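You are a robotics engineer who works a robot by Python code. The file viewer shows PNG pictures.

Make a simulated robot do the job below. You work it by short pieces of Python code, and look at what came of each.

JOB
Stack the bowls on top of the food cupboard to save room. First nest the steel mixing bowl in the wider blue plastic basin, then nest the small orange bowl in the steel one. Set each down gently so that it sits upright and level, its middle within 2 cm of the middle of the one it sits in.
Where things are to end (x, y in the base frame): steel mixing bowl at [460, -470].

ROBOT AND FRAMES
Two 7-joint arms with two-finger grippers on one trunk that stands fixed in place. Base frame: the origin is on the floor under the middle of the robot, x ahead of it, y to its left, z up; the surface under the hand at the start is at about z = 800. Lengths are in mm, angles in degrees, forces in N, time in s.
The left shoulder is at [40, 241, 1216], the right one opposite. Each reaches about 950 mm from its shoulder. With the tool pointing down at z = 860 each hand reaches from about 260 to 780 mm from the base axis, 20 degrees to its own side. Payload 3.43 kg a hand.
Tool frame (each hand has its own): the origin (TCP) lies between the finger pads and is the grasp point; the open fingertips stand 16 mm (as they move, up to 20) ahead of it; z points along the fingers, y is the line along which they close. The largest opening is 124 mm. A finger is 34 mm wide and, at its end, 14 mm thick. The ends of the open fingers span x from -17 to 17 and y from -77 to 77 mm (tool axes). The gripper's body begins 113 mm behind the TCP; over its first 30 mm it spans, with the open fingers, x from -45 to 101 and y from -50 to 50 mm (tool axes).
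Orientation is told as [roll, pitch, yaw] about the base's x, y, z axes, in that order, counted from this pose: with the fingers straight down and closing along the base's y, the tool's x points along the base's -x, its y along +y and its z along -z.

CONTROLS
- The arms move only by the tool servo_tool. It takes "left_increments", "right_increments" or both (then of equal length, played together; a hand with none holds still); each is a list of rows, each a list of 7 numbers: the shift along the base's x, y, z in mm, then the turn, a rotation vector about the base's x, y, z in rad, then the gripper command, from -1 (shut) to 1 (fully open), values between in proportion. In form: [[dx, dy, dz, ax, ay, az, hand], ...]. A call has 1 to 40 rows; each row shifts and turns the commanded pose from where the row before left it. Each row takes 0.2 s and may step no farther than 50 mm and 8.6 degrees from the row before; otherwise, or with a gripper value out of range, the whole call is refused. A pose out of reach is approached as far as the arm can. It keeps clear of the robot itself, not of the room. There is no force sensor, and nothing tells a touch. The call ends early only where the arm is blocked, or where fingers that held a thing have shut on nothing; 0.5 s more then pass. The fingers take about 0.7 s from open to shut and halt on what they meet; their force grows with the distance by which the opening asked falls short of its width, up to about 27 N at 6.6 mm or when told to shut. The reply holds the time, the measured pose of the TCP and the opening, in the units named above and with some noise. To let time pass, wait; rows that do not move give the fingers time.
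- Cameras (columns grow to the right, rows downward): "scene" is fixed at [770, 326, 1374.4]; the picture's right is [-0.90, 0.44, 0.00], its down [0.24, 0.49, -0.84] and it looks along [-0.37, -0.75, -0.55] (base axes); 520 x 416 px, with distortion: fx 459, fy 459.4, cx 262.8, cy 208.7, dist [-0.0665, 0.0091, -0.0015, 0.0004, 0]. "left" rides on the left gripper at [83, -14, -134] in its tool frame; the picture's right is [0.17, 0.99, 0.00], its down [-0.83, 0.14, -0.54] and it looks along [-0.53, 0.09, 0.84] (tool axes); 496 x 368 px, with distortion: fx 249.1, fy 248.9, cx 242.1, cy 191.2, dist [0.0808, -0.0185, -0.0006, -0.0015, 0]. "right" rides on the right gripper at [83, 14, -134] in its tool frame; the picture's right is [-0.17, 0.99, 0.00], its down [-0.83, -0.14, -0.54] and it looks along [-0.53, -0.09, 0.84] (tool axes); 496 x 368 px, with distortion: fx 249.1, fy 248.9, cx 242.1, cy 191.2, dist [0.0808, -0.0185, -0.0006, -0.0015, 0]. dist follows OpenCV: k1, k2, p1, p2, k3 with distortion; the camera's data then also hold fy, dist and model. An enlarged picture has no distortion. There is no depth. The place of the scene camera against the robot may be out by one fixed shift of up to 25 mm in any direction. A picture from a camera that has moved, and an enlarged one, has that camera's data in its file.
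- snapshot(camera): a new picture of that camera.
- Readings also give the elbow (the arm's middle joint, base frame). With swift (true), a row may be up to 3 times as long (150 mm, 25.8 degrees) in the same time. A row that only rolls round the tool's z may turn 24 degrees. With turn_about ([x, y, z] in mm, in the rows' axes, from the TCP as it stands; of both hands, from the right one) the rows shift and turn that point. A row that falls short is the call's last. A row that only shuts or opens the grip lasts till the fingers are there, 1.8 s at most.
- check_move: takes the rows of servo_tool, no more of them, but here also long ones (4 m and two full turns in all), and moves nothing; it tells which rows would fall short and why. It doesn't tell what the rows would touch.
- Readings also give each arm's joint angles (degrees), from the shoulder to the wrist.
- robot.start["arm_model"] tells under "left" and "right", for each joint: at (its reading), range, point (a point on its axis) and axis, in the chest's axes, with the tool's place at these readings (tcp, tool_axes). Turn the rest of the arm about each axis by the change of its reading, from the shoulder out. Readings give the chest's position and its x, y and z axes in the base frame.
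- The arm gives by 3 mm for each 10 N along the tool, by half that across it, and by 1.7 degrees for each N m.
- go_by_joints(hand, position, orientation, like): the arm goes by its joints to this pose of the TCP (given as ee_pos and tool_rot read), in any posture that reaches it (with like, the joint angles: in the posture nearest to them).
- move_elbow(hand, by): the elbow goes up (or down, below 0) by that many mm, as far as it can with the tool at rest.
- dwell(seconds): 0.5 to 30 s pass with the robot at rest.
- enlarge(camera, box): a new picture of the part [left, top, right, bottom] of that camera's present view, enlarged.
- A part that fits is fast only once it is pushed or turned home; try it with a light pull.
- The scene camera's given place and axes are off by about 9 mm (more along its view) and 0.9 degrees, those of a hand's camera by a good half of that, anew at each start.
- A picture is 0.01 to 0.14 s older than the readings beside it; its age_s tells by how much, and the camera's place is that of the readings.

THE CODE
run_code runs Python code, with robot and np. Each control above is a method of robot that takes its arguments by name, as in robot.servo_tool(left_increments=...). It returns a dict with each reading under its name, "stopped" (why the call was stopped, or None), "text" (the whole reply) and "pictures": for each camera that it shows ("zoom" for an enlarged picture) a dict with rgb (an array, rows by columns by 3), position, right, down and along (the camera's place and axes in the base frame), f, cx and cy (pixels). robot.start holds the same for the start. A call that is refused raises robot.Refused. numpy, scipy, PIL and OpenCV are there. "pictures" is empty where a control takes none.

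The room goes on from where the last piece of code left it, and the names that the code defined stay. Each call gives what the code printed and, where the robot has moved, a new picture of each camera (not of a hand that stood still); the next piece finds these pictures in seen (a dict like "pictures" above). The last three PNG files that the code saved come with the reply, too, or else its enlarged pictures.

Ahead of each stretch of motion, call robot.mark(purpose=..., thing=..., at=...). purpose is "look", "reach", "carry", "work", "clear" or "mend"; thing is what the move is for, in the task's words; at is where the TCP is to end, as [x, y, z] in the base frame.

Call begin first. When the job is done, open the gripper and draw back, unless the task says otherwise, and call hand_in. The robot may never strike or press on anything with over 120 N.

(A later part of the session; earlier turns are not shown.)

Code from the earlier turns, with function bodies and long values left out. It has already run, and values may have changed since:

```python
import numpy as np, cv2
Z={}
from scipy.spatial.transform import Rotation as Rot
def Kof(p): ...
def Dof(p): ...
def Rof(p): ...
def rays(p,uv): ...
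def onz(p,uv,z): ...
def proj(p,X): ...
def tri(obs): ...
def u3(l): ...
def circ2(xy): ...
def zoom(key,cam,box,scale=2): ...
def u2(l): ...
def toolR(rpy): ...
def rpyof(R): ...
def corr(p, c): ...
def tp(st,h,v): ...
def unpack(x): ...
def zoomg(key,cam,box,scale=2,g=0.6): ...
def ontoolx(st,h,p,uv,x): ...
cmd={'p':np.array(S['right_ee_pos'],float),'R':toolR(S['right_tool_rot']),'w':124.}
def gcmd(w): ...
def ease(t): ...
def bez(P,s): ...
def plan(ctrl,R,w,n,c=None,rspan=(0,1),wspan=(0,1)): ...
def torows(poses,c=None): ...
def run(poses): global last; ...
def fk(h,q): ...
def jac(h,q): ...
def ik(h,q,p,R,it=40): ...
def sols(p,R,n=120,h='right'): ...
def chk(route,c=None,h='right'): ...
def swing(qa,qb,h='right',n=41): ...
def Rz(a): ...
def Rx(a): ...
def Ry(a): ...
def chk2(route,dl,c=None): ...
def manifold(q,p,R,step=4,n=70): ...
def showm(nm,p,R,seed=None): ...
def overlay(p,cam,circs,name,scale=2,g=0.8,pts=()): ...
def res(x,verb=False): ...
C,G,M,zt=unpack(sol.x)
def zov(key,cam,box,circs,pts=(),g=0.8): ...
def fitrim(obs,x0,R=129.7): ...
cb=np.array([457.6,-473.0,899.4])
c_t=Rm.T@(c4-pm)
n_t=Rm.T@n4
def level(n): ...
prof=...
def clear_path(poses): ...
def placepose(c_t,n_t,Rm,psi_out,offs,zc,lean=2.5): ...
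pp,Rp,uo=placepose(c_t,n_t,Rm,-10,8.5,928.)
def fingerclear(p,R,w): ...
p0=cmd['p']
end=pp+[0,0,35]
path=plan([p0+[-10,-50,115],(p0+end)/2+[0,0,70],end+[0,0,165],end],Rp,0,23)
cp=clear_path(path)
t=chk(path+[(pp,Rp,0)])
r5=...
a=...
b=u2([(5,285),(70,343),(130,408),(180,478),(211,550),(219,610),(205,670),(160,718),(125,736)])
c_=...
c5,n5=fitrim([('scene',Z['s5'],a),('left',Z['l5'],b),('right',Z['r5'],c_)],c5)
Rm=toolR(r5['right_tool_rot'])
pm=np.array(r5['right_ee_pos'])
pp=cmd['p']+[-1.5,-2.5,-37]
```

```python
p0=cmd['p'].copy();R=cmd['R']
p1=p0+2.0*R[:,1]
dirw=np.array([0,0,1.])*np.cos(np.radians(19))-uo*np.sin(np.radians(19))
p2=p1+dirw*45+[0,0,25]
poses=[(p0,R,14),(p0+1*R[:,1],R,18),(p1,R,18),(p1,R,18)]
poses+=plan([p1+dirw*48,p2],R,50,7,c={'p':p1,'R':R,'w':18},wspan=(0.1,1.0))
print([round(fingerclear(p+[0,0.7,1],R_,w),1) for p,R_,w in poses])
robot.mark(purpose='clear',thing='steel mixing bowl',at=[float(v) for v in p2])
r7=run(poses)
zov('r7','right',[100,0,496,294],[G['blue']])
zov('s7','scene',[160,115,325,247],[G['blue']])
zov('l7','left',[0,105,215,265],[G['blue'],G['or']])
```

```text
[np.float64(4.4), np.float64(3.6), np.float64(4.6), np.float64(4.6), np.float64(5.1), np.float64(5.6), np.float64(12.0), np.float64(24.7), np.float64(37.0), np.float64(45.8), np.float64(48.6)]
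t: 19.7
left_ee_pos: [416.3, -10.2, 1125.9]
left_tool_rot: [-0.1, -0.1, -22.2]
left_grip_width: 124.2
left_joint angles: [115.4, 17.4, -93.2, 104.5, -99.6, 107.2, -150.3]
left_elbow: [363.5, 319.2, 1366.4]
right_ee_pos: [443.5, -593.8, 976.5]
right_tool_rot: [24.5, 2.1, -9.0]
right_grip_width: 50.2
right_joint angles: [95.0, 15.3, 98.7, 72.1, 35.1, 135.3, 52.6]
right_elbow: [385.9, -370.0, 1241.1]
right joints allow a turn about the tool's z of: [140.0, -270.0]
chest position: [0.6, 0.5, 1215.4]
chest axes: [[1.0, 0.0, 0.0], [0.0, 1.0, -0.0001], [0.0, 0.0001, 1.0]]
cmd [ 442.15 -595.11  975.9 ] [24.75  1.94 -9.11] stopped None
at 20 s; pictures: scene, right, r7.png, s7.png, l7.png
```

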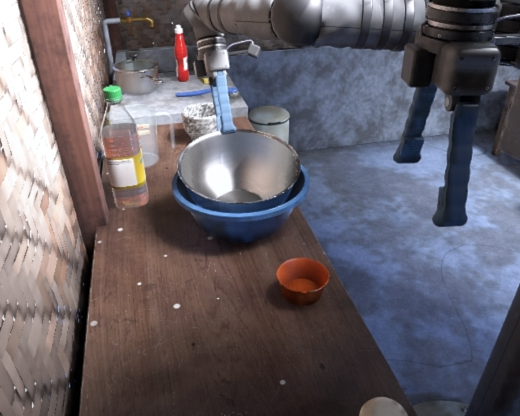

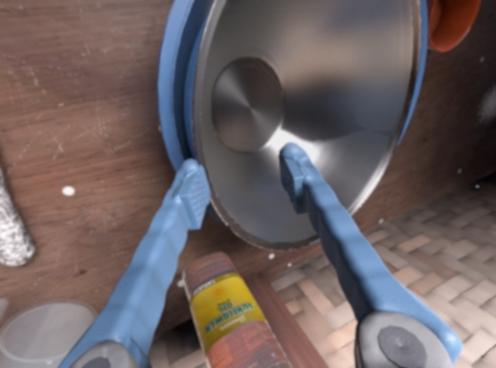

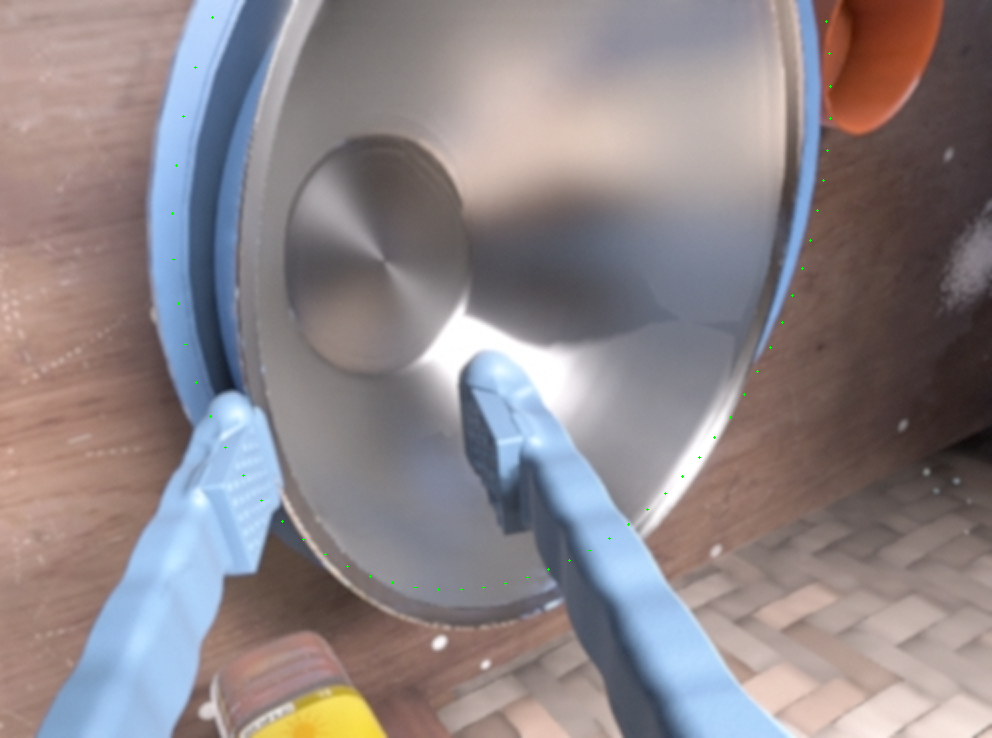

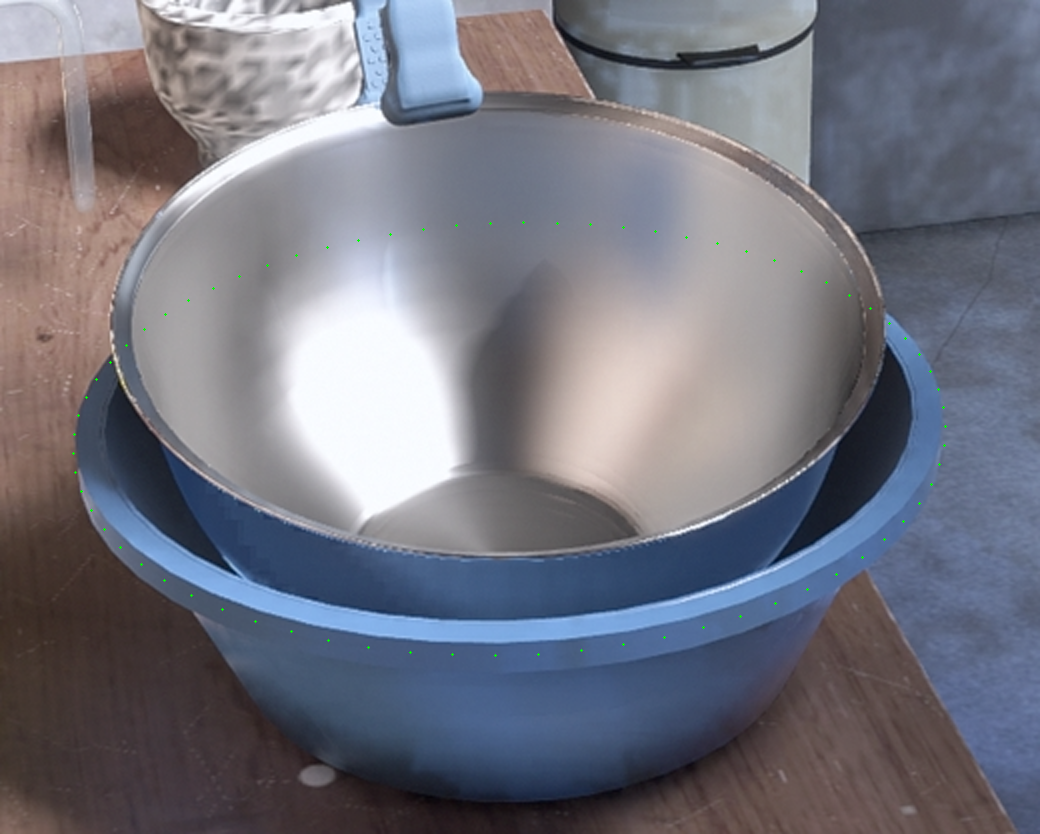

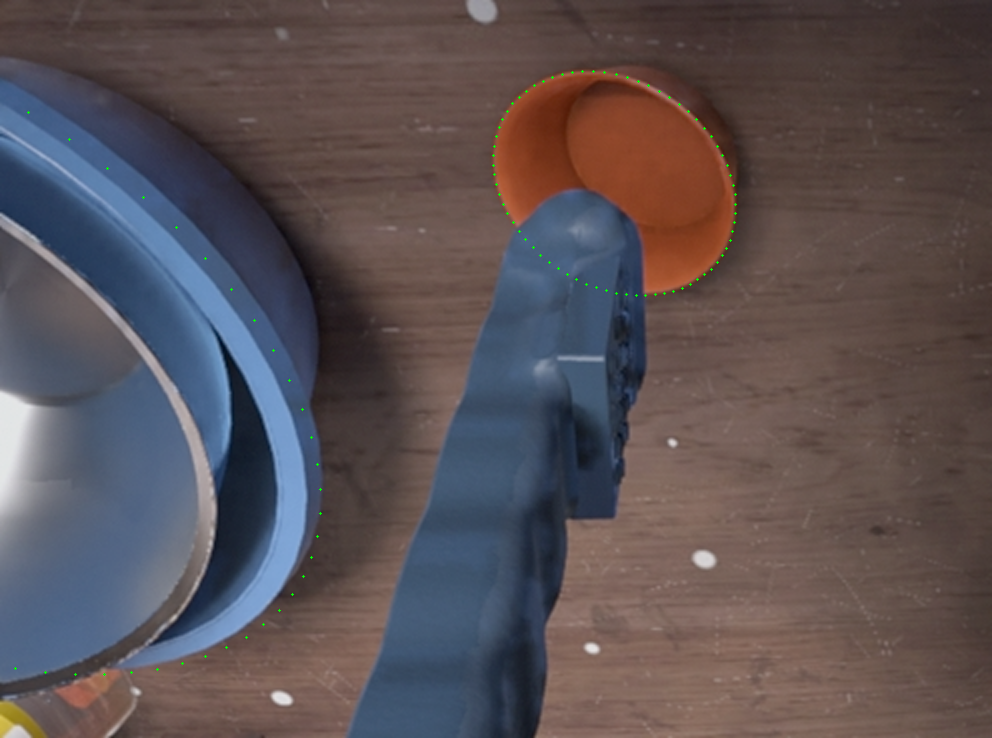

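```python
a=u2([(110,330),(125,262),(180,190),(265,136),(350,105),(500,91),(600,98),(700,124),(790,170),(850,230),(880,290),(886,335),(868,400),(820,465),(740,518),(640,548),(520,559),(400,553),(300,527),(210,483),(140,415)])
b=u2([(5,216),(70,268),(130,332),(180,400),(210,465),(216,520),(203,580),(165,632),(100,673),(30,694)])
c_=u2([(290,5),(260,90),(240,190),(235,280),(240,380),(290,510),(335,575),(400,618),(470,631),(550,612),(660,522),(720,440),(760,345),(790,230),(805,110),(798,10)])
c7,n7=fitrim([('scene',Z['s7'],a),('left',Z['l7'],b)],c5)
c7,n7=fitrim([('scene',Z['s7'],a),('left',Z['l7'],b),('right',Z['r7'],c_)],c5)
a=u2([(110,348),(85,395),(77,450),(95,505),(150,563),(230,604),(330,630),(480,643),(620,632),(740,602),(850,550),(915,490),(942,420),(930,365),(890,318)])
b=u2([(5,102),(80,158),(160,232),(230,312),(280,390),(305,470),(303,530),(275,598),(220,642),(150,665)])
c_=u2([(212,5),(180,90),(163,200),(167,310),(185,385)])
cb7,nb7=fitrim([('scene',Z['s7'],a),('left',Z['l7'],b)],cb,146.9)
print('bottom',c7-124.5*n7)
for v in ([0,-32,12],[0,32,12]):
    X=tp(r7,'right',v)-c7;h=X@n7;print('tip rel rim: r',np.linalg.norm(X-h*n7),'h',h,tp(r7,'right',v))
zov('r7b','right',[145,120,265,209],[])
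zov('s7b','scene',[190,100,265,160],[])
```

```text
centre [ 454.59 -485.6   934.39] lean deg (x,y) [2.05 9.96] rms 0.84
centre [ 454.45 -486.57  934.15] lean deg (x,y) [ 1.58 10.04] rms 1.05
centre [ 455.78 -478.77  899.7 ] lean deg (x,y) [ 0.28 -0.1 ] rms 0.88
bottom [ 451.01 -508.27  811.6 ]
tip rel rim: r 133.00221734488014 h -5.358706596203731 [ 438.85 -617.51  952.33]
tip rel rim: r 80.48910359735851 h 31.02363890659016 [ 448.92 -560.14  978.85]
at 20 s; pictures: r7b.png, s7b.png
```

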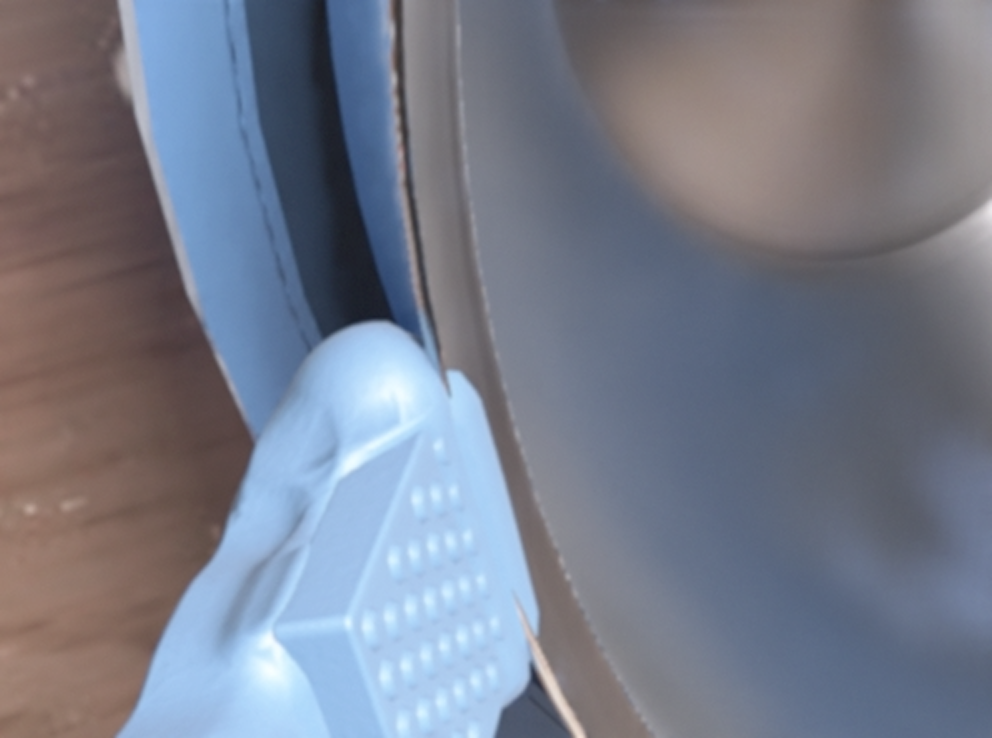

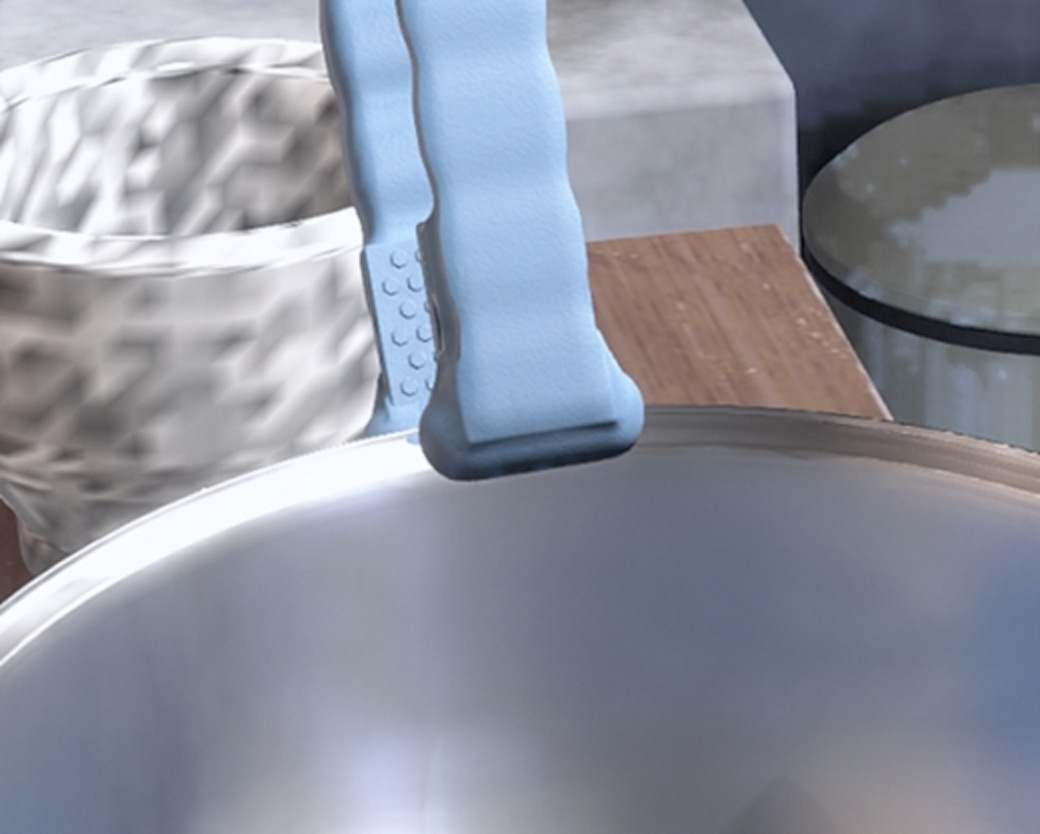

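```python
cb=np.array([455.8,-478.8,899.4])
c_t=np.array([5.7,119.5,33.5])
def grip_for(c,n,depth_less=0,rel=26.5,psi_=-10):
    R=level(n).T@toolR([rel,0,psi_]);u=level(n).T@np.array([-np.sin(np.radians(psi_)),np.cos(np.radians(psi_)),0])
    return c-121.5*u-(24-depth_less)*n,R
pt,Rt=grip_for(c7,n7,4)
pt=pt-uo*3
print(pt,rpyof(Rt))
poses=plan([pt],Rt,40,8,wspan=(0.5,1))
for p,R_,w in poses:
    o=[]
    for v in ([0,-w/2-7,12],[0,w/2+7,12]):
        X=p+[1,1,0.5]+R_@np.array(v)-c7;h=X@n7;o+=[np.linalg.norm(X-h*n7),h]
    print(np.round(o,1),round(fingerclear(p,R_,w),1))
print(chk(poses))
```

```text
[ 432.57 -610.78  935.9 ] [16.34 -0.18 -9.98]
[133.8  -7.3  81.2  29. ] 46.1
[135.3 -11.8  82.1  23.6] 42.0
[137.5 -18.1  83.4  16. ] 36.3
[140.  -25.3  85.    7.4] 30.1
[141.3 -31.9  87.7  -1.9] 24.6
[142.4 -37.6  90.2 -10.1] 20.0
[142.8 -41.5  92.4 -16. ] 17.0
[142.2 -42.6  93.9 -18.5] 15.8
every row is in reach
at 20 s; pictures: scene
```

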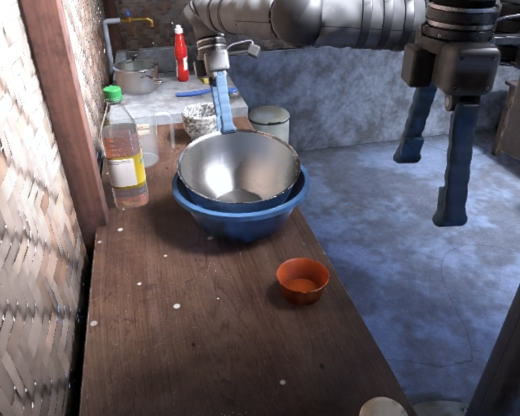

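```python
robot.mark(purpose='mend',thing='steel mixing bowl',at=[float(v) for v in pt])
r8=run(poses)
zov('r8','right',[100,0,496,294],[[*cb,146.9]])
zov('s8','scene',[160,115,325,247],[[*cb,146.9]])
zov('l8','left',[0,105,215,265],[[*cb,146.9],G['or']])
```

```text
t: 21.8
left_ee_pos: [416.3, -10.3, 1125.9]
left_tool_rot: [-0.1, -0.1, -22.4]
left_grip_width: 124.2
left_joint angles: [115.4, 17.4, -93.2, 104.5, -99.6, 107.2, -150.3]
left_elbow: [363.5, 319.2, 1366.4]
right_ee_pos: [433.8, -610.6, 935.4]
right_tool_rot: [16.2, -0.4, -10.0]
right_grip_width: 39.8
right_joint angles: [87.5, 11.6, 94.6, 79.0, 49.6, 126.8, 54.5]
right_elbow: [391.9, -341.2, 1199.1]
right joints allow a turn about the tool's z of: [140.0, -280.0]
chest position: [0.6, 0.4, 1215.4]
chest axes: [[1.0, 0.0, 0.0], [0.0, 1.0, 0.0], [0.0, 0.0, 1.0]]
cmd [ 432.57 -610.78  935.9 ] [16.34 -0.18 -9.98] stopped None
at 22 s; pictures: scene, right, r8.png, s8.png, l8.png
```

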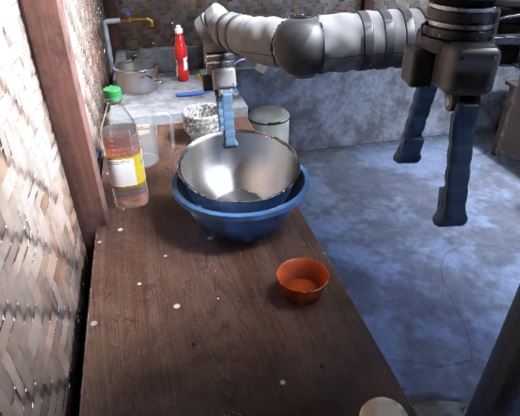

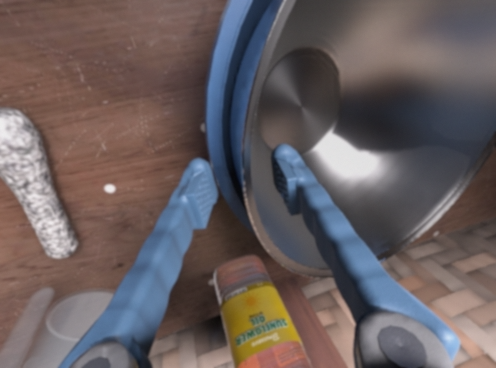

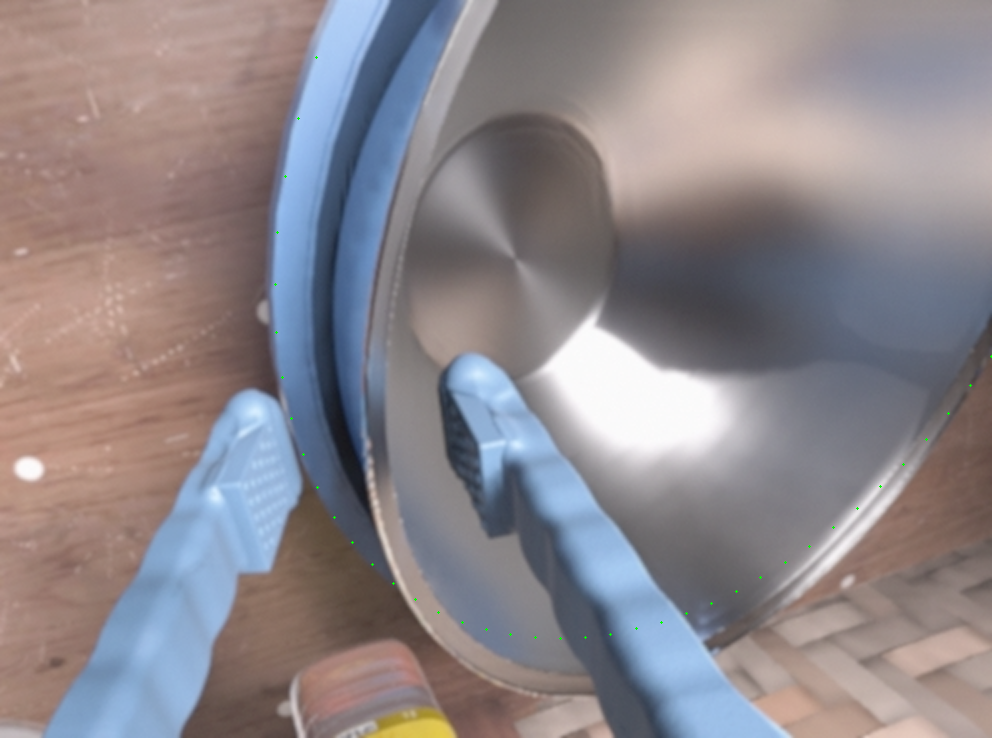

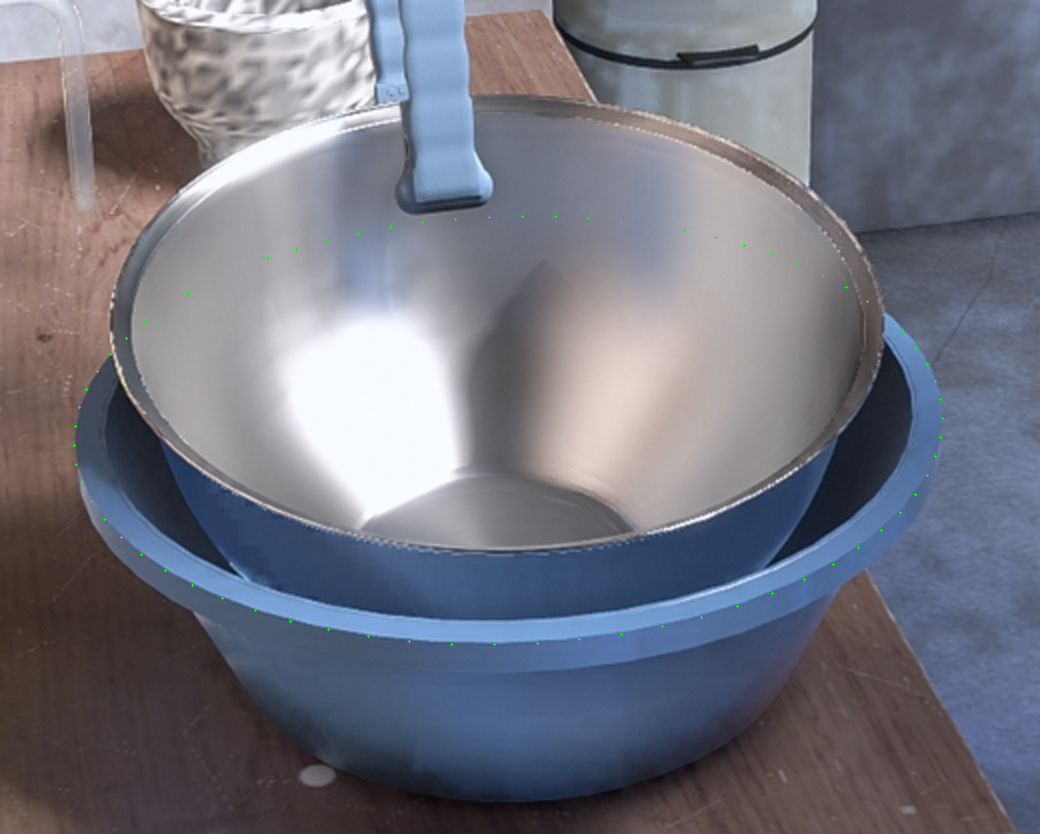

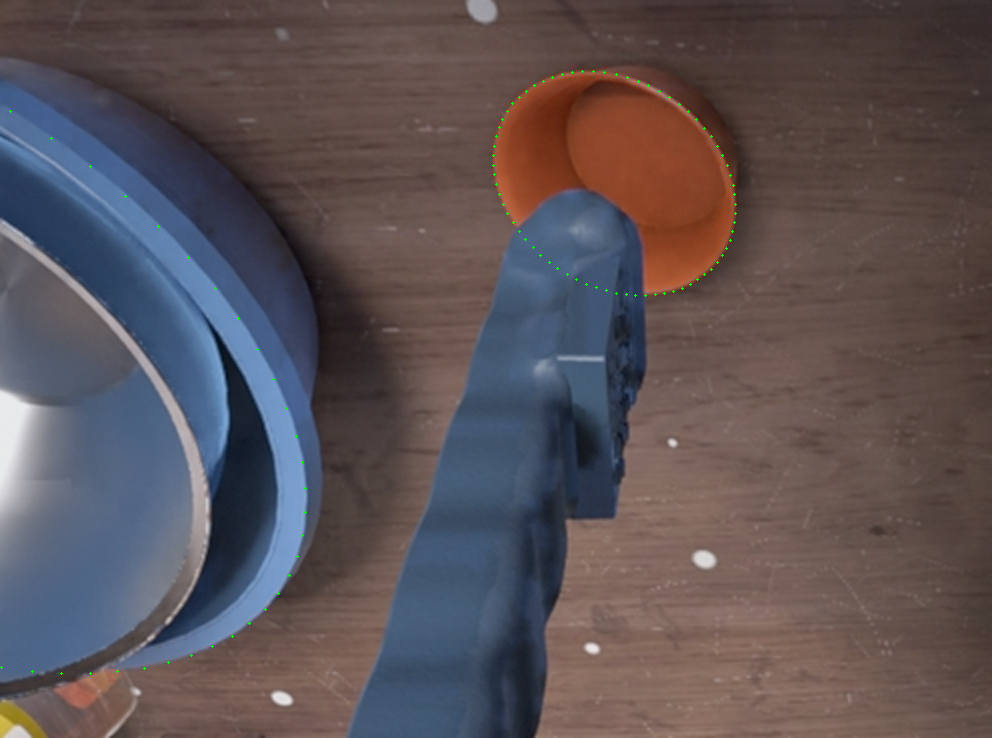

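```python
p0=cmd['p'].copy();R=cmd['R'].copy()
poses=[(p0,R,30),(p0,R,20),(p0,R,14),(p0,R,0),(p0,R,0)]
r9=run(poses)
print(r9['right_grip_width'])
if 3<r9['right_grip_width']<14:
    Rm=toolR(r9['right_tool_rot']);pm=np.array(r9['right_ee_pos'])
    c_t=np.array([1.5,119.5,35.]);n_t=np.array([0,0.455,-0.89]);n_t/=np.linalg.norm(n_t)
    pp,Rp,uo=placepose(c_t,n_t,Rm,-10,4.5,928.,lean=1.5)
    end=pp+[0,0,14];print(p0,end,rpyof(Rp))
    robot.mark(purpose='mend',thing='steel mixing bowl',at=[float(v) for v in pp])
    r10=run(plan([p0+uo*6+[0,0,10],end+[0,0,6]-uo*4,end],Rp,0,9))
    c10=tp(r10,'right',c_t)
    zov('r10','right',[100,0,496,294],[[*cb,146.9]])
    zov('s10','scene',[160,115,325,247],[[*cb,146.9]])
    zov('l10','left',[0,105,215,265],[[*cb,146.9],G['or']])
```

```text
t: 23.5
left_ee_pos: [416.4, -10.4, 1125.9]
left_tool_rot: [-0.1, 0.0, -22.2]
left_grip_width: 124.2
left_joint angles: [115.4, 17.4, -93.2, 104.5, -99.6, 107.2, -150.3]
left_elbow: [363.5, 319.2, 1366.4]
right_ee_pos: [432.4, -610.0, 934.8]
right_tool_rot: [15.6, -0.2, -10.0]
right_grip_width: 10.0
right_joint angles: [87.2, 11.2, 94.3, 79.3, 50.0, 126.4, 54.7]
right_elbow: [394.6, -345.6, 1197.3]
right joints allow a turn about the tool's z of: [140.0, -280.0]
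chest position: [0.7, 0.3, 1215.4]
chest axes: [[1.0, 0.0, -0.0001], [0.0, 1.0, 0.0001], [0.0001, -0.0001, 1.0]]
cmd [ 432.57 -610.78  935.9 ] [16.34 -0.18 -9.98] stopped None
10.0
[ 432.57 -610.78  935.9 ] [ 437.28 -592.45  921.98] [ 25.58   0.   -10.  ]
t: 25.6
left_ee_pos: [416.4, -10.3, 1125.8]
left_tool_rot: [-0.1, 0.0, -22.2]
left_grip_width: 124.2
left_joint angles: [115.4, 17.4, -93.2, 104.5, -99.6, 107.1, -150.3]
left_elbow: [363.5, 319.2, 1366.4]
right_ee_pos: [436.5, -592.9, 922.4]
right_tool_rot: [25.2, -0.2, -9.7]
right_grip_width: 10.0
right_joint angles: [89.1, 15.5, 101.0, 74.1, 44.7, 131.4, 52.5]
right_elbow: [384.2, -367.4, 1204.5]
right joints allow a turn about the tool's z of: [140.0, -270.0]
chest position: [0.8, 0.3, 1215.4]
chest axes: [[1.0, 0.0, -0.0001], [0.0, 1.0, 0.0], [0.0001, 0.0, 1.0]]
cmd [ 437.28 -592.45  921.98] [ 25.58   0.   -10.  ] stopped None
at 26 s; pictures: scene, right, r10.png, s10.png, l10.png
```

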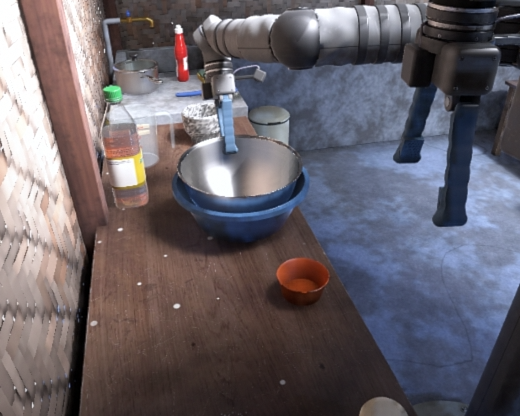

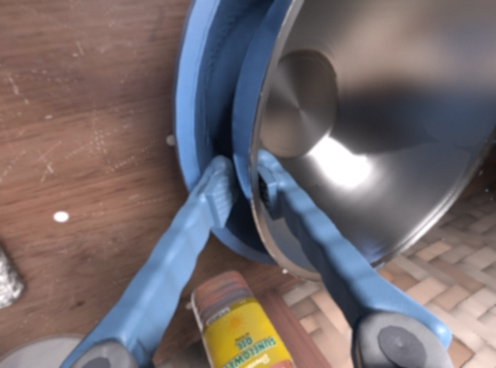

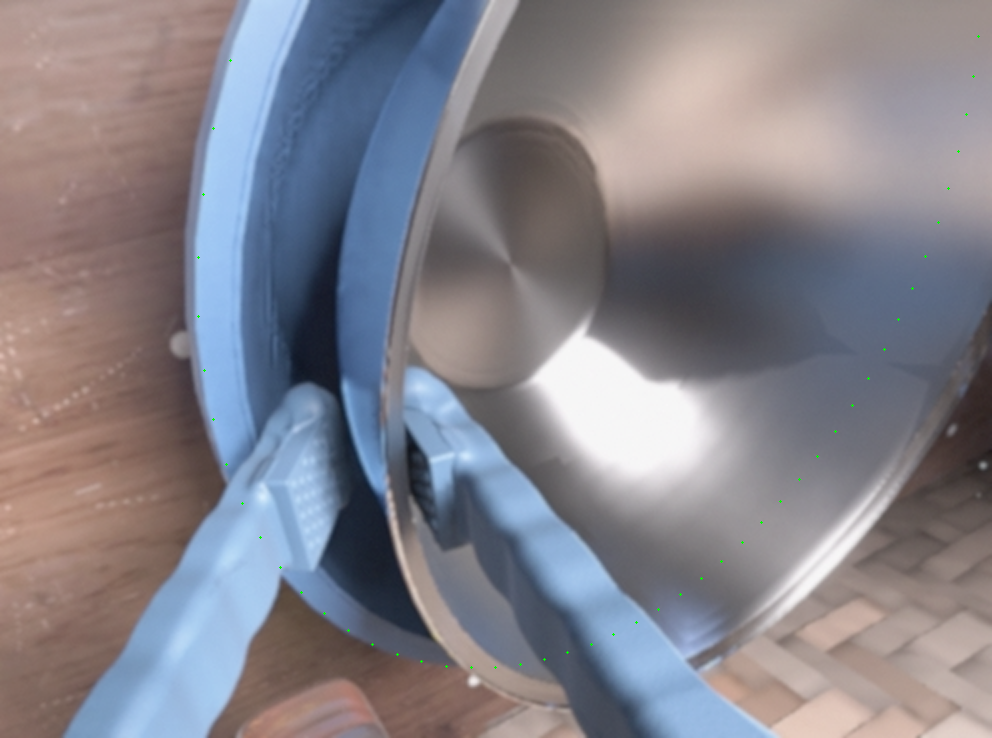

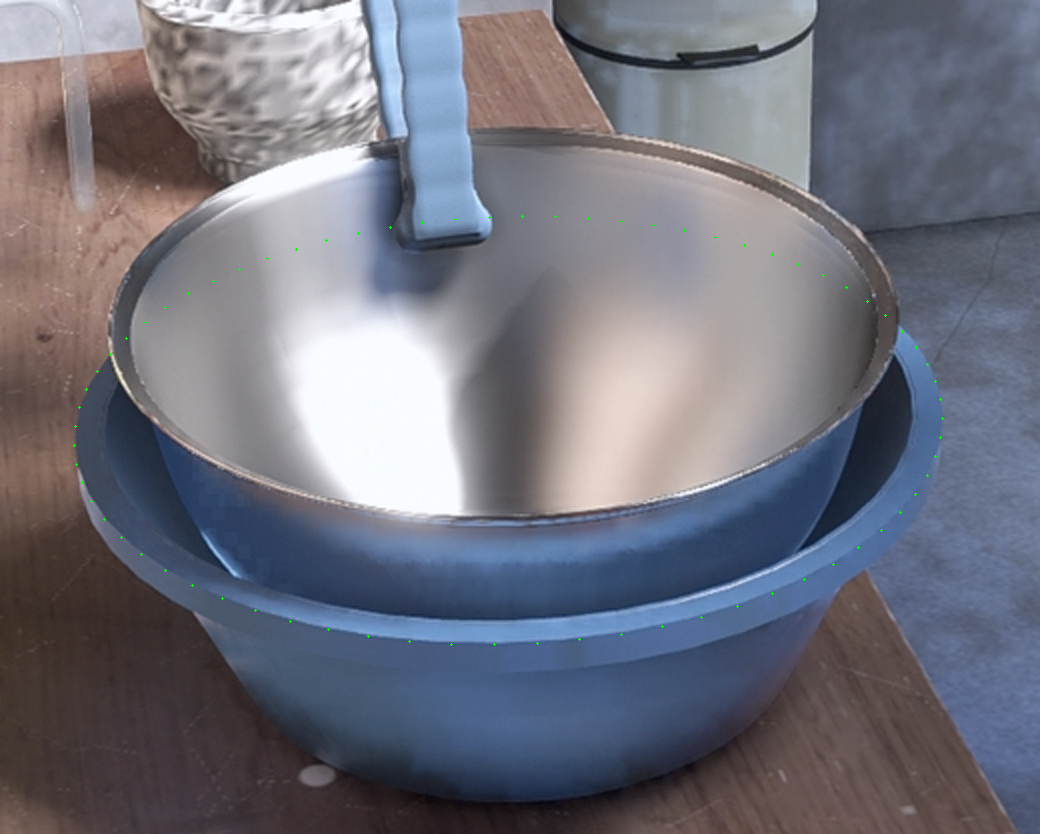

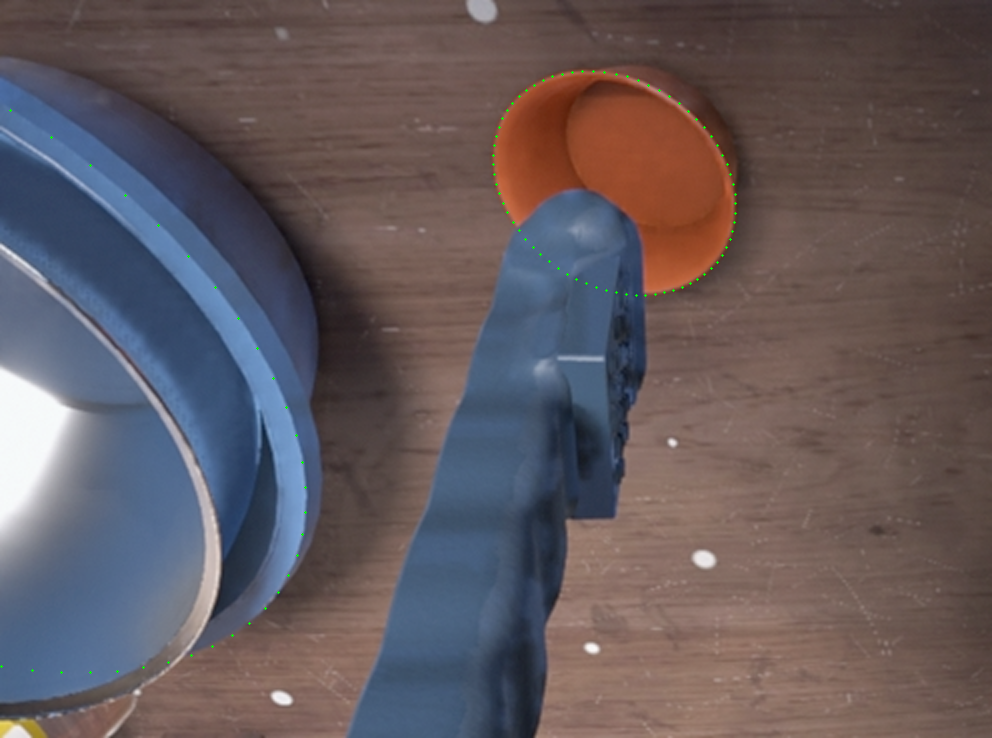

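```python
a=u2([(108,330),(125,272),(180,215),(265,170),(360,142),(490,128),(600,131),(700,150),(795,186),(862,232),(895,285),(900,325),(880,385),(830,438),(740,488),(630,518),(510,528),(390,521),(280,495),(190,453),(130,398)])
b=u2([(5,246),(70,298),(130,364),(180,435),(212,505),(222,565),(210,625),(170,672),(105,705),(35,719)])
c10,n10=fitrim([('scene',Z['s10'],a),('left',Z['l10'],b)],c10)
Rm=toolR(r10['right_tool_rot']);pm=np.array(r10['right_ee_pos'])
print(Rm.T@(c10-pm),Rm.T@n10,'bottom',c10-124.5*n10)
# pose at first set-down for contact height
a=u2([(121,375),(136,315),(190,258),(275,212),(370,185),(490,170),(600,171),(700,186),(800,220),(872,265),(908,315),(915,355),(900,410),(850,462),(760,511),(650,542),(530,552),(410,546),(300,522),(205,484),(143,432)])
b=u2([(5,208),(70,257),(140,328),(200,407),(240,480),(254,545),(243,610),(200,660),(130,692),(40,704)])
c6,n6=fitrim([('scene',Z['s6'],a),('left',Z['l6'],b)],c10);print(c6-124.5*n6)
c_t=Rm.T@(c10-pm);n_t=Rm.T@n10
for lean in (1,2):
    pp,Rp,uo=placepose(c_t,n_t,Rm,-10,5,927.5+lean,lean=lean);print(pp,rpyof(Rp),fingerclear(pp,Rp,10))
```

```text
centre [ 459.23 -470.24  941.89] lean deg (x,y) [0.54 2.89] rms 1.01
[ -1.81 121.16  35.48] [-0.    0.47 -0.88] bottom [ 458.05 -476.51  817.55]
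centre [ 458.98 -459.82  934.3 ] lean deg (x,y) [-0.03  0.69] rms 1.0
[ 459.05 -461.33  809.81]
[ 433.56 -593.51  904.8 ] [ 27.14  -0.25 -10.13] -1.9722176401753622
[ 433.87 -591.76  907.97] [ 26.14  -0.25 -10.12] 1.5456726668472047
at 26 s; pictures: none, as the robot has not moved
```

```python
pr=np.array([np.interp(np.linspace(0,1,80),np.linspace(0,1,len(prof)),prof[:,k]) for k in (0,1)]).T
def gaps(c,n,cb_):
    th=np.linspace(0,2*np.pi,180);Rb=level(n).T
    X=np.array([np.c_[r*np.cos(th),r*np.sin(th),np.full(180,z)] for r,z in pr]).reshape(-1,3)@Rb.T+c
    rr=np.linalg.norm(X[:,:2]-cb_[:2],axis=1);m=X[:,2]<899
    g=(np.interp(X[m,2],[805,899.4],[97,135.8])-rr[m])*np.cos(np.radians(22))
    return round(g.min(),1),X[m][g.argmin()].round(),round(X[:,2].min(),1)
print('first set-down',gaps(c6,n6,G['blue']))
print('lean',gaps(c7,n7,cb))
a=u2([(110,330),(125,264),(180,192),(265,138),(350,108),(500,95),(600,101),(700,127),(790,173),(850,233),(878,290),(884,333),(866,398),(818,463),(738,514),(640,543),(520,554),(400,549),(300,524),(210,481),(140,413)])
b=u2([(5,220),(70,273),(130,339),(178,406),(205,465),(211,520),(198,580),(160,632),(100,671),(30,693)])
c8,n8=fitrim([('scene',Z['s8'],a),('left',Z['l8'],b)],c7);print('lean2',gaps(c8,n8,cb))
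print('now',gaps(c10,n10,cb))
print('centred',gaps(np.array([*cb[:2],927]),np.array([0,0.001,1.]),cb))
```

```text
first set-down (np.float64(1.7), array([ 470., -348.,  880.]), np.float64(809.1))
lean (np.float64(5.0), array([ 434., -599.,  881.]), np.float64(801.9))
centre [ 454.19 -487.49  933.54] lean deg (x,y) [1.87 9.4 ] rms 0.85
lean2 (np.float64(4.0), array([ 433., -600.,  879.]), np.float64(801.6))
now (np.float64(9.1), array([ 500., -368.,  883.]), np.float64(814.7))
centred (np.float64(11.3), array([ 455., -588.,  865.]), np.float64(802.4))
at 26 s; pictures: none, as the robot has not moved
```

```python
pp,Rp,uo=placepose(c_t,n_t,Rm,-10,-1.2,805.2+124.2,lean=4)
print(pp,rpyof(Rp),fingerclear(pp,Rp,10),gaps(pp+Rp@c_t,Rp@n_t,cb))
Rc=Rp@Rm.T@cmd['R'];pc=pp+(cmd['p']-pm)*np.array([0.3,0.5,1])
robot.mark(purpose='mend',thing='steel mixing bowl',at=[float(v) for v in pp])
r11=run(plan([pc+[0,0,4],pc],Rc,0,6))
zov('r11','right',[100,0,496,294],[[*cb,146.9]])
zov('s11','scene',[160,115,325,247],[[*cb,146.9]])
zov('l11','left',[0,105,215,265],[[*cb,146.9],G['or']])
```

```text
[ 433.43 -594.26  912.22] [ 24.14  -0.26 -10.12] 2.318415014436191 (np.float64(6.2), array([ 475., -363.,  870.]), np.float64(801.4))
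t: 27.0
left_ee_pos: [416.2, -10.0, 1125.9]
left_tool_rot: [-0.1, 0.0, -22.2]
left_grip_width: 124.2
left_joint angles: [115.4, 17.4, -93.2, 104.5, -99.6, 107.2, -150.3]
left_elbow: [363.5, 319.2, 1366.4]
right_ee_pos: [434.6, -592.9, 915.2]
right_tool_rot: [25.1, -0.5, -10.3]
right_grip_width: 10.0
right_joint angles: [88.1, 15.4, 101.1, 74.7, 46.1, 131.0, 52.5]
right_elbow: [384.0, -370.3, 1197.4]
right joints allow a turn about the tool's z of: [140.0, -270.0]
chest position: [0.5, 0.7, 1215.4]
chest axes: [[1.0, 0.0001, 0.0001], [-0.0001, 1.0, -0.0003], [-0.0001, 0.0003, 1.0]]
cmd [ 433.66 -594.03  911.8 ] [ 24.52  -0.06 -10.42] stopped None
at 27 s; pictures: scene, right, r11.png, s11.png, l11.png
```

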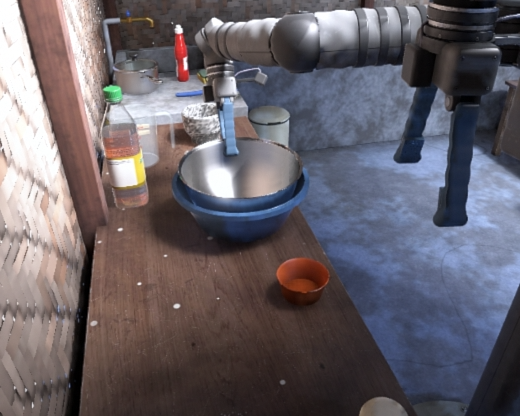

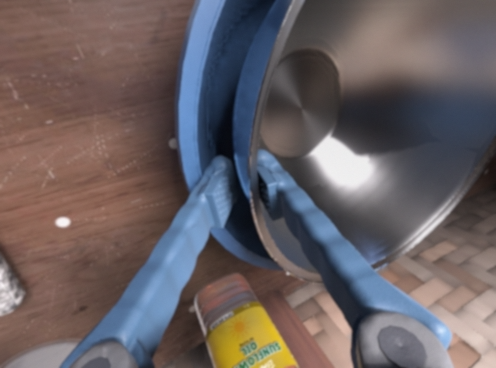

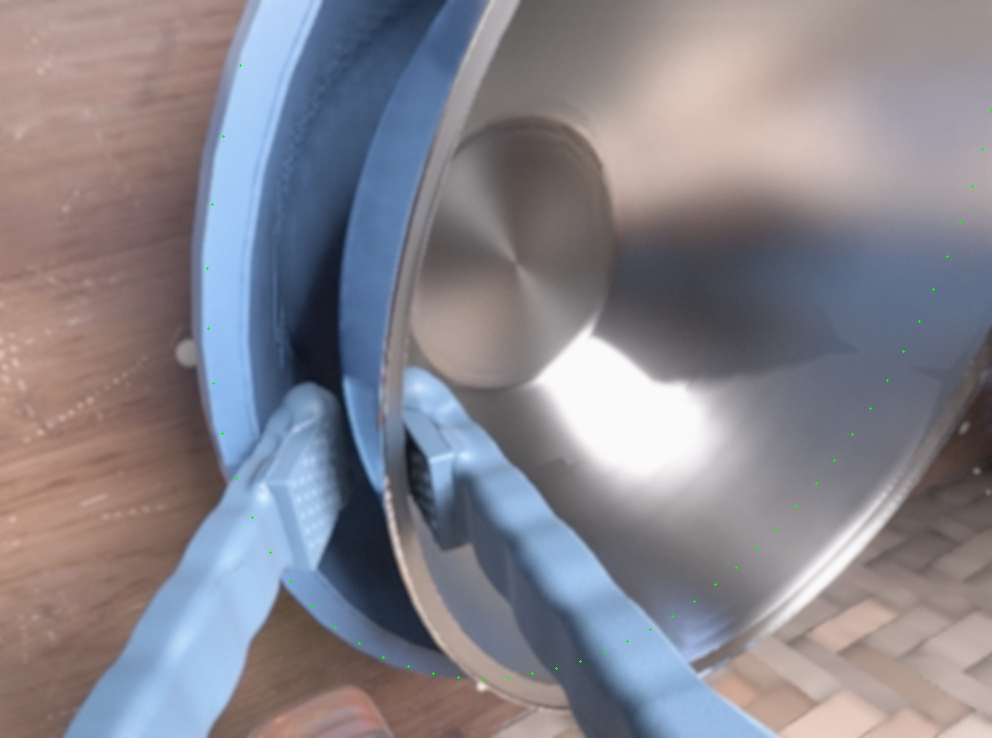

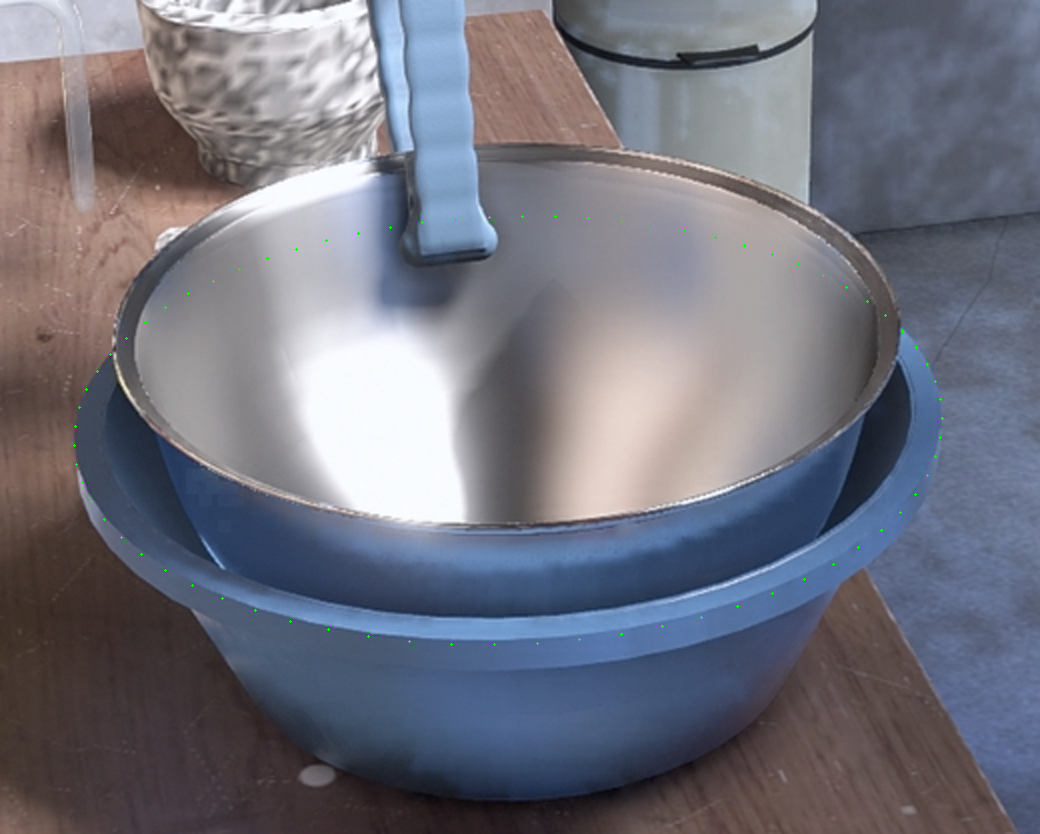

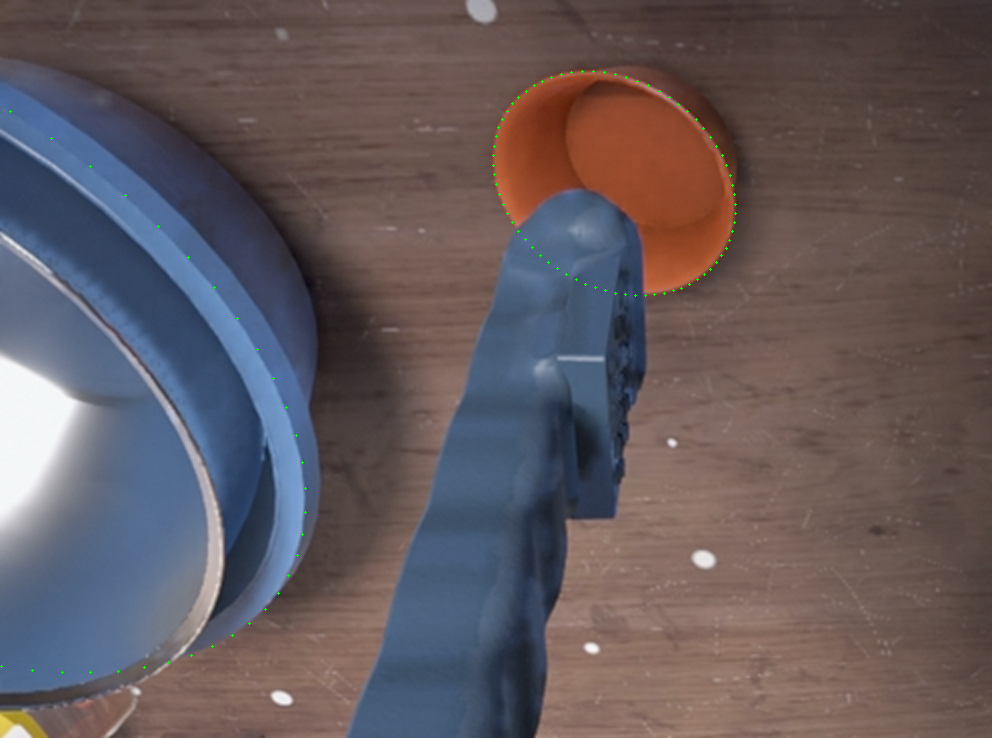

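```python
a=u2([(113,350),(129,291),(184,233),(269,187),(364,158),(490,144),(600,146),(700,164),(797,198),(864,244),(897,296),(902,335),(884,393),(835,445),(745,495),(635,525),(515,535),(395,529),(285,505),(195,465),(135,412)])
b=u2([(5,234),(70,284),(135,353),(185,426),(216,495),(226,555),(214,617),(174,665),(108,698),(35,711)])
c11,n11=fitrim([('scene',Z['s11'],a),('left',Z['l11'],b)],c10);print(c11-124.5*n11,gaps(c11,n11,cb))
print(fingerclear(np.array(r11['right_ee_pos']),toolR(r11['right_tool_rot']),10))
# optical flow of basin between s10 and s11
def shift(A,B,box):
    l,t,r_,b=box;f=lambda im:cv2.GaussianBlur(cv2.cvtColor(im,cv2.COLOR_RGB2GRAY).astype(np.float32),(0,0),1)
    a=f(A['rgb'])[t:b,l:r_].mean(1);bb=f(B['rgb'])[t:b,l:r_].mean(1)
    ga,gb=np.gradient(a),np.gradient(bb);xs=np.arange(len(a));ds=np.linspace(-5,5,201)
    return ds[np.argmax([np.dot(ga,np.interp(xs+d,xs,gb))/np.linalg.norm(np.interp(xs+d,xs,gb)) for d in ds])]
print('basin near rim',shift(Z['s10'],Z['s11'],(230,300,270,345)),'base',shift(Z['s10'],Z['s11'],(240,388,280,412)))
zov('r11b','right',[160,125,280,214],[[*cb,146.9],[*cb,135.8]])
zoomg('s11b','scene',[205,200,280,260],g=0.45)
```

```text
centre [ 458.33 -469.36  937.53] lean deg (x,y) [0.47 2.01] rms 0.86
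[ 457.31 -473.72  813.11] (np.float64(6.7), array([ 488., -362.,  880.]), np.float64(811.1))
5.390838947487477
basin near rim -1.25 base -0.5
at 27 s; pictures: r11b.png, s11b.png
```

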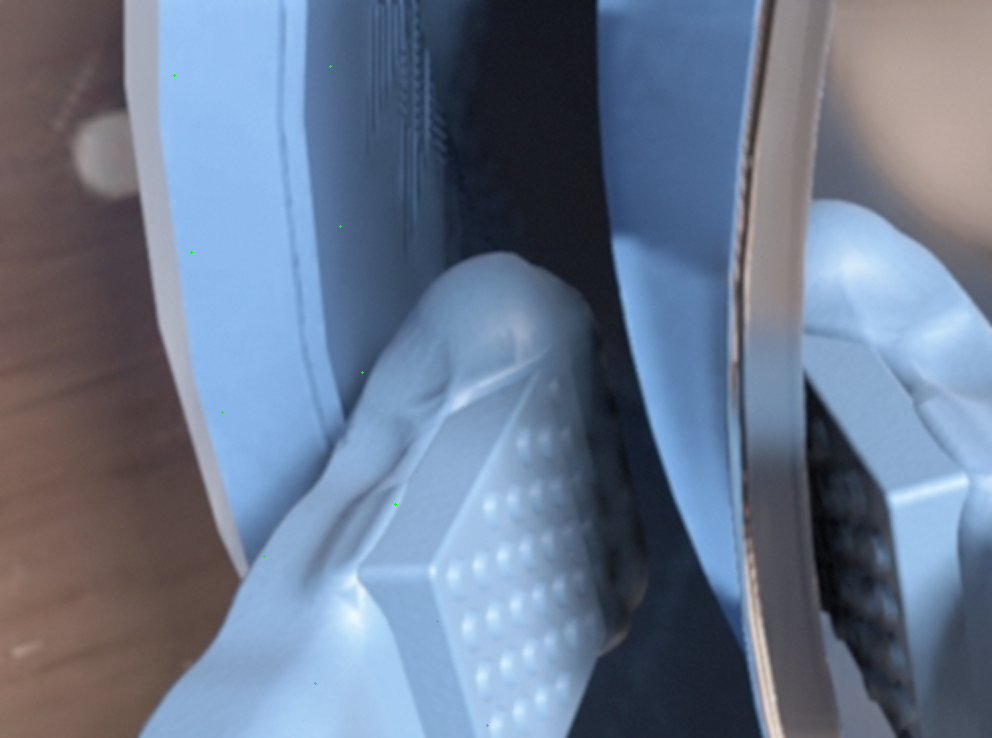

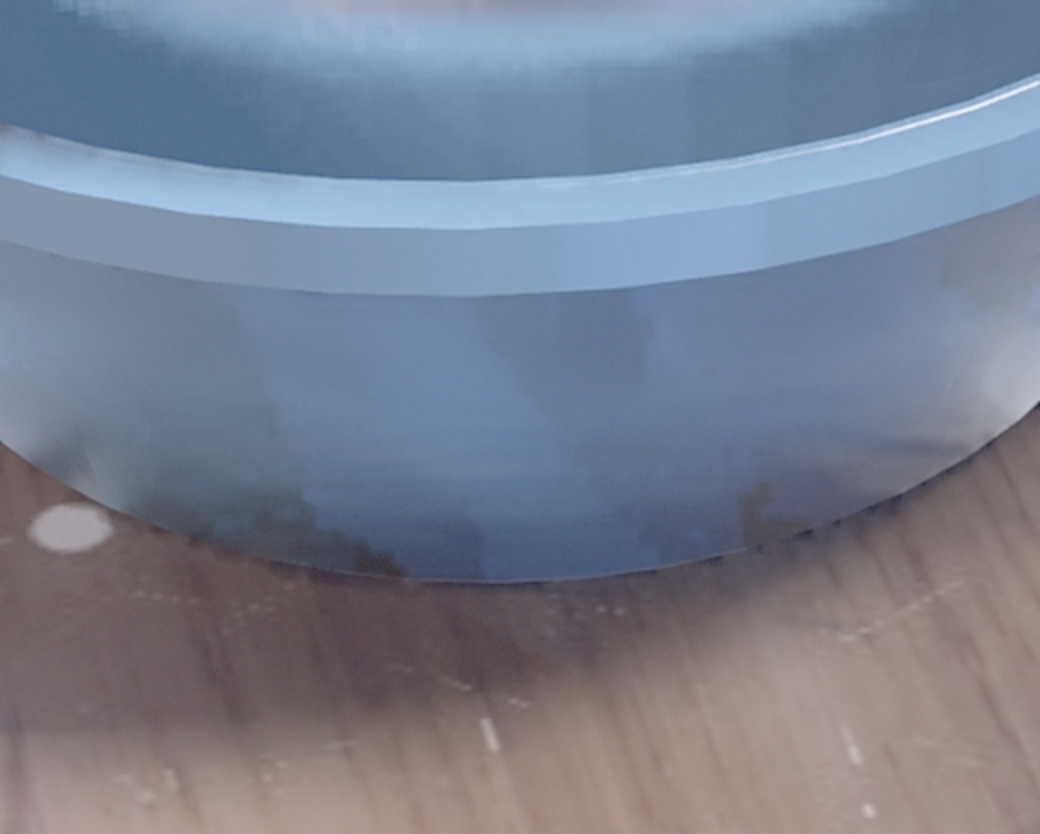

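```python
Rm10=toolR(r10['right_tool_rot'])
for lean in (5,5.5,6,6.5,7):
  for offs in (-1,1):
    l=np.radians(lean)
    pp,Rp,uo=placepose(c_t,n_t,Rm10,-10,offs,802+55*np.sin(l)+124.5*np.cos(l),lean=lean)
    print(lean,offs,pp,rpyof(Rp),round(fingerclear(pp,Rp,10),1),gaps(pp+Rp@c_t,Rp@n_t,cb)[0],(pp+Rp@c_t-cb))
```

```text
5 -1 [ 433.79 -592.2   915.83] [ 23.14  -0.26 -10.11] 6.1 4.6 [ 1.71  9.7  31.42]
5 1 [ 434.14 -590.23  915.83] [ 23.14  -0.26 -10.11] 7.7 2.8 [ 2.06 11.67 31.42]
5.5 -1 [ 433.96 -591.26  917.3 ] [ 22.64  -0.26 -10.11] 7.7 3.8 [ 1.9  10.77 31.8 ]
5.5 1 [ 434.31 -589.29  917.3 ] [ 22.64  -0.26 -10.11] 9.4 2.0 [ 2.25 12.74 31.8 ]
6 -1 [ 434.13 -590.31  918.76] [ 22.14  -0.26 -10.11] 9.4 3.1 [ 2.09 11.83 32.17]
6 1 [ 434.47 -588.34  918.76] [ 22.14  -0.26 -10.11] 11.0 1.2 [ 2.43 13.8  32.17]
6.5 -1 [ 434.29 -589.35  920.22] [ 21.64  -0.26 -10.1 ] 11.0 2.3 [ 2.27 12.89 32.53]
6.5 1 [ 434.64 -587.38  920.22] [ 21.64  -0.26 -10.1 ] 12.6 0.4 [ 2.62 14.86 32.53]
7 -1 [ 434.46 -588.39  921.67] [ 21.14  -0.26 -10.1 ] 12.5 1.5 [ 2.46 13.96 32.87]
7 1 [ 434.81 -586.42  921.67] [ 21.14  -0.26 -10.1 ] 14.2 -0.4 [ 2.81 15.93 32.87]
at 27 s; pictures: none, as the robot has not moved
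```

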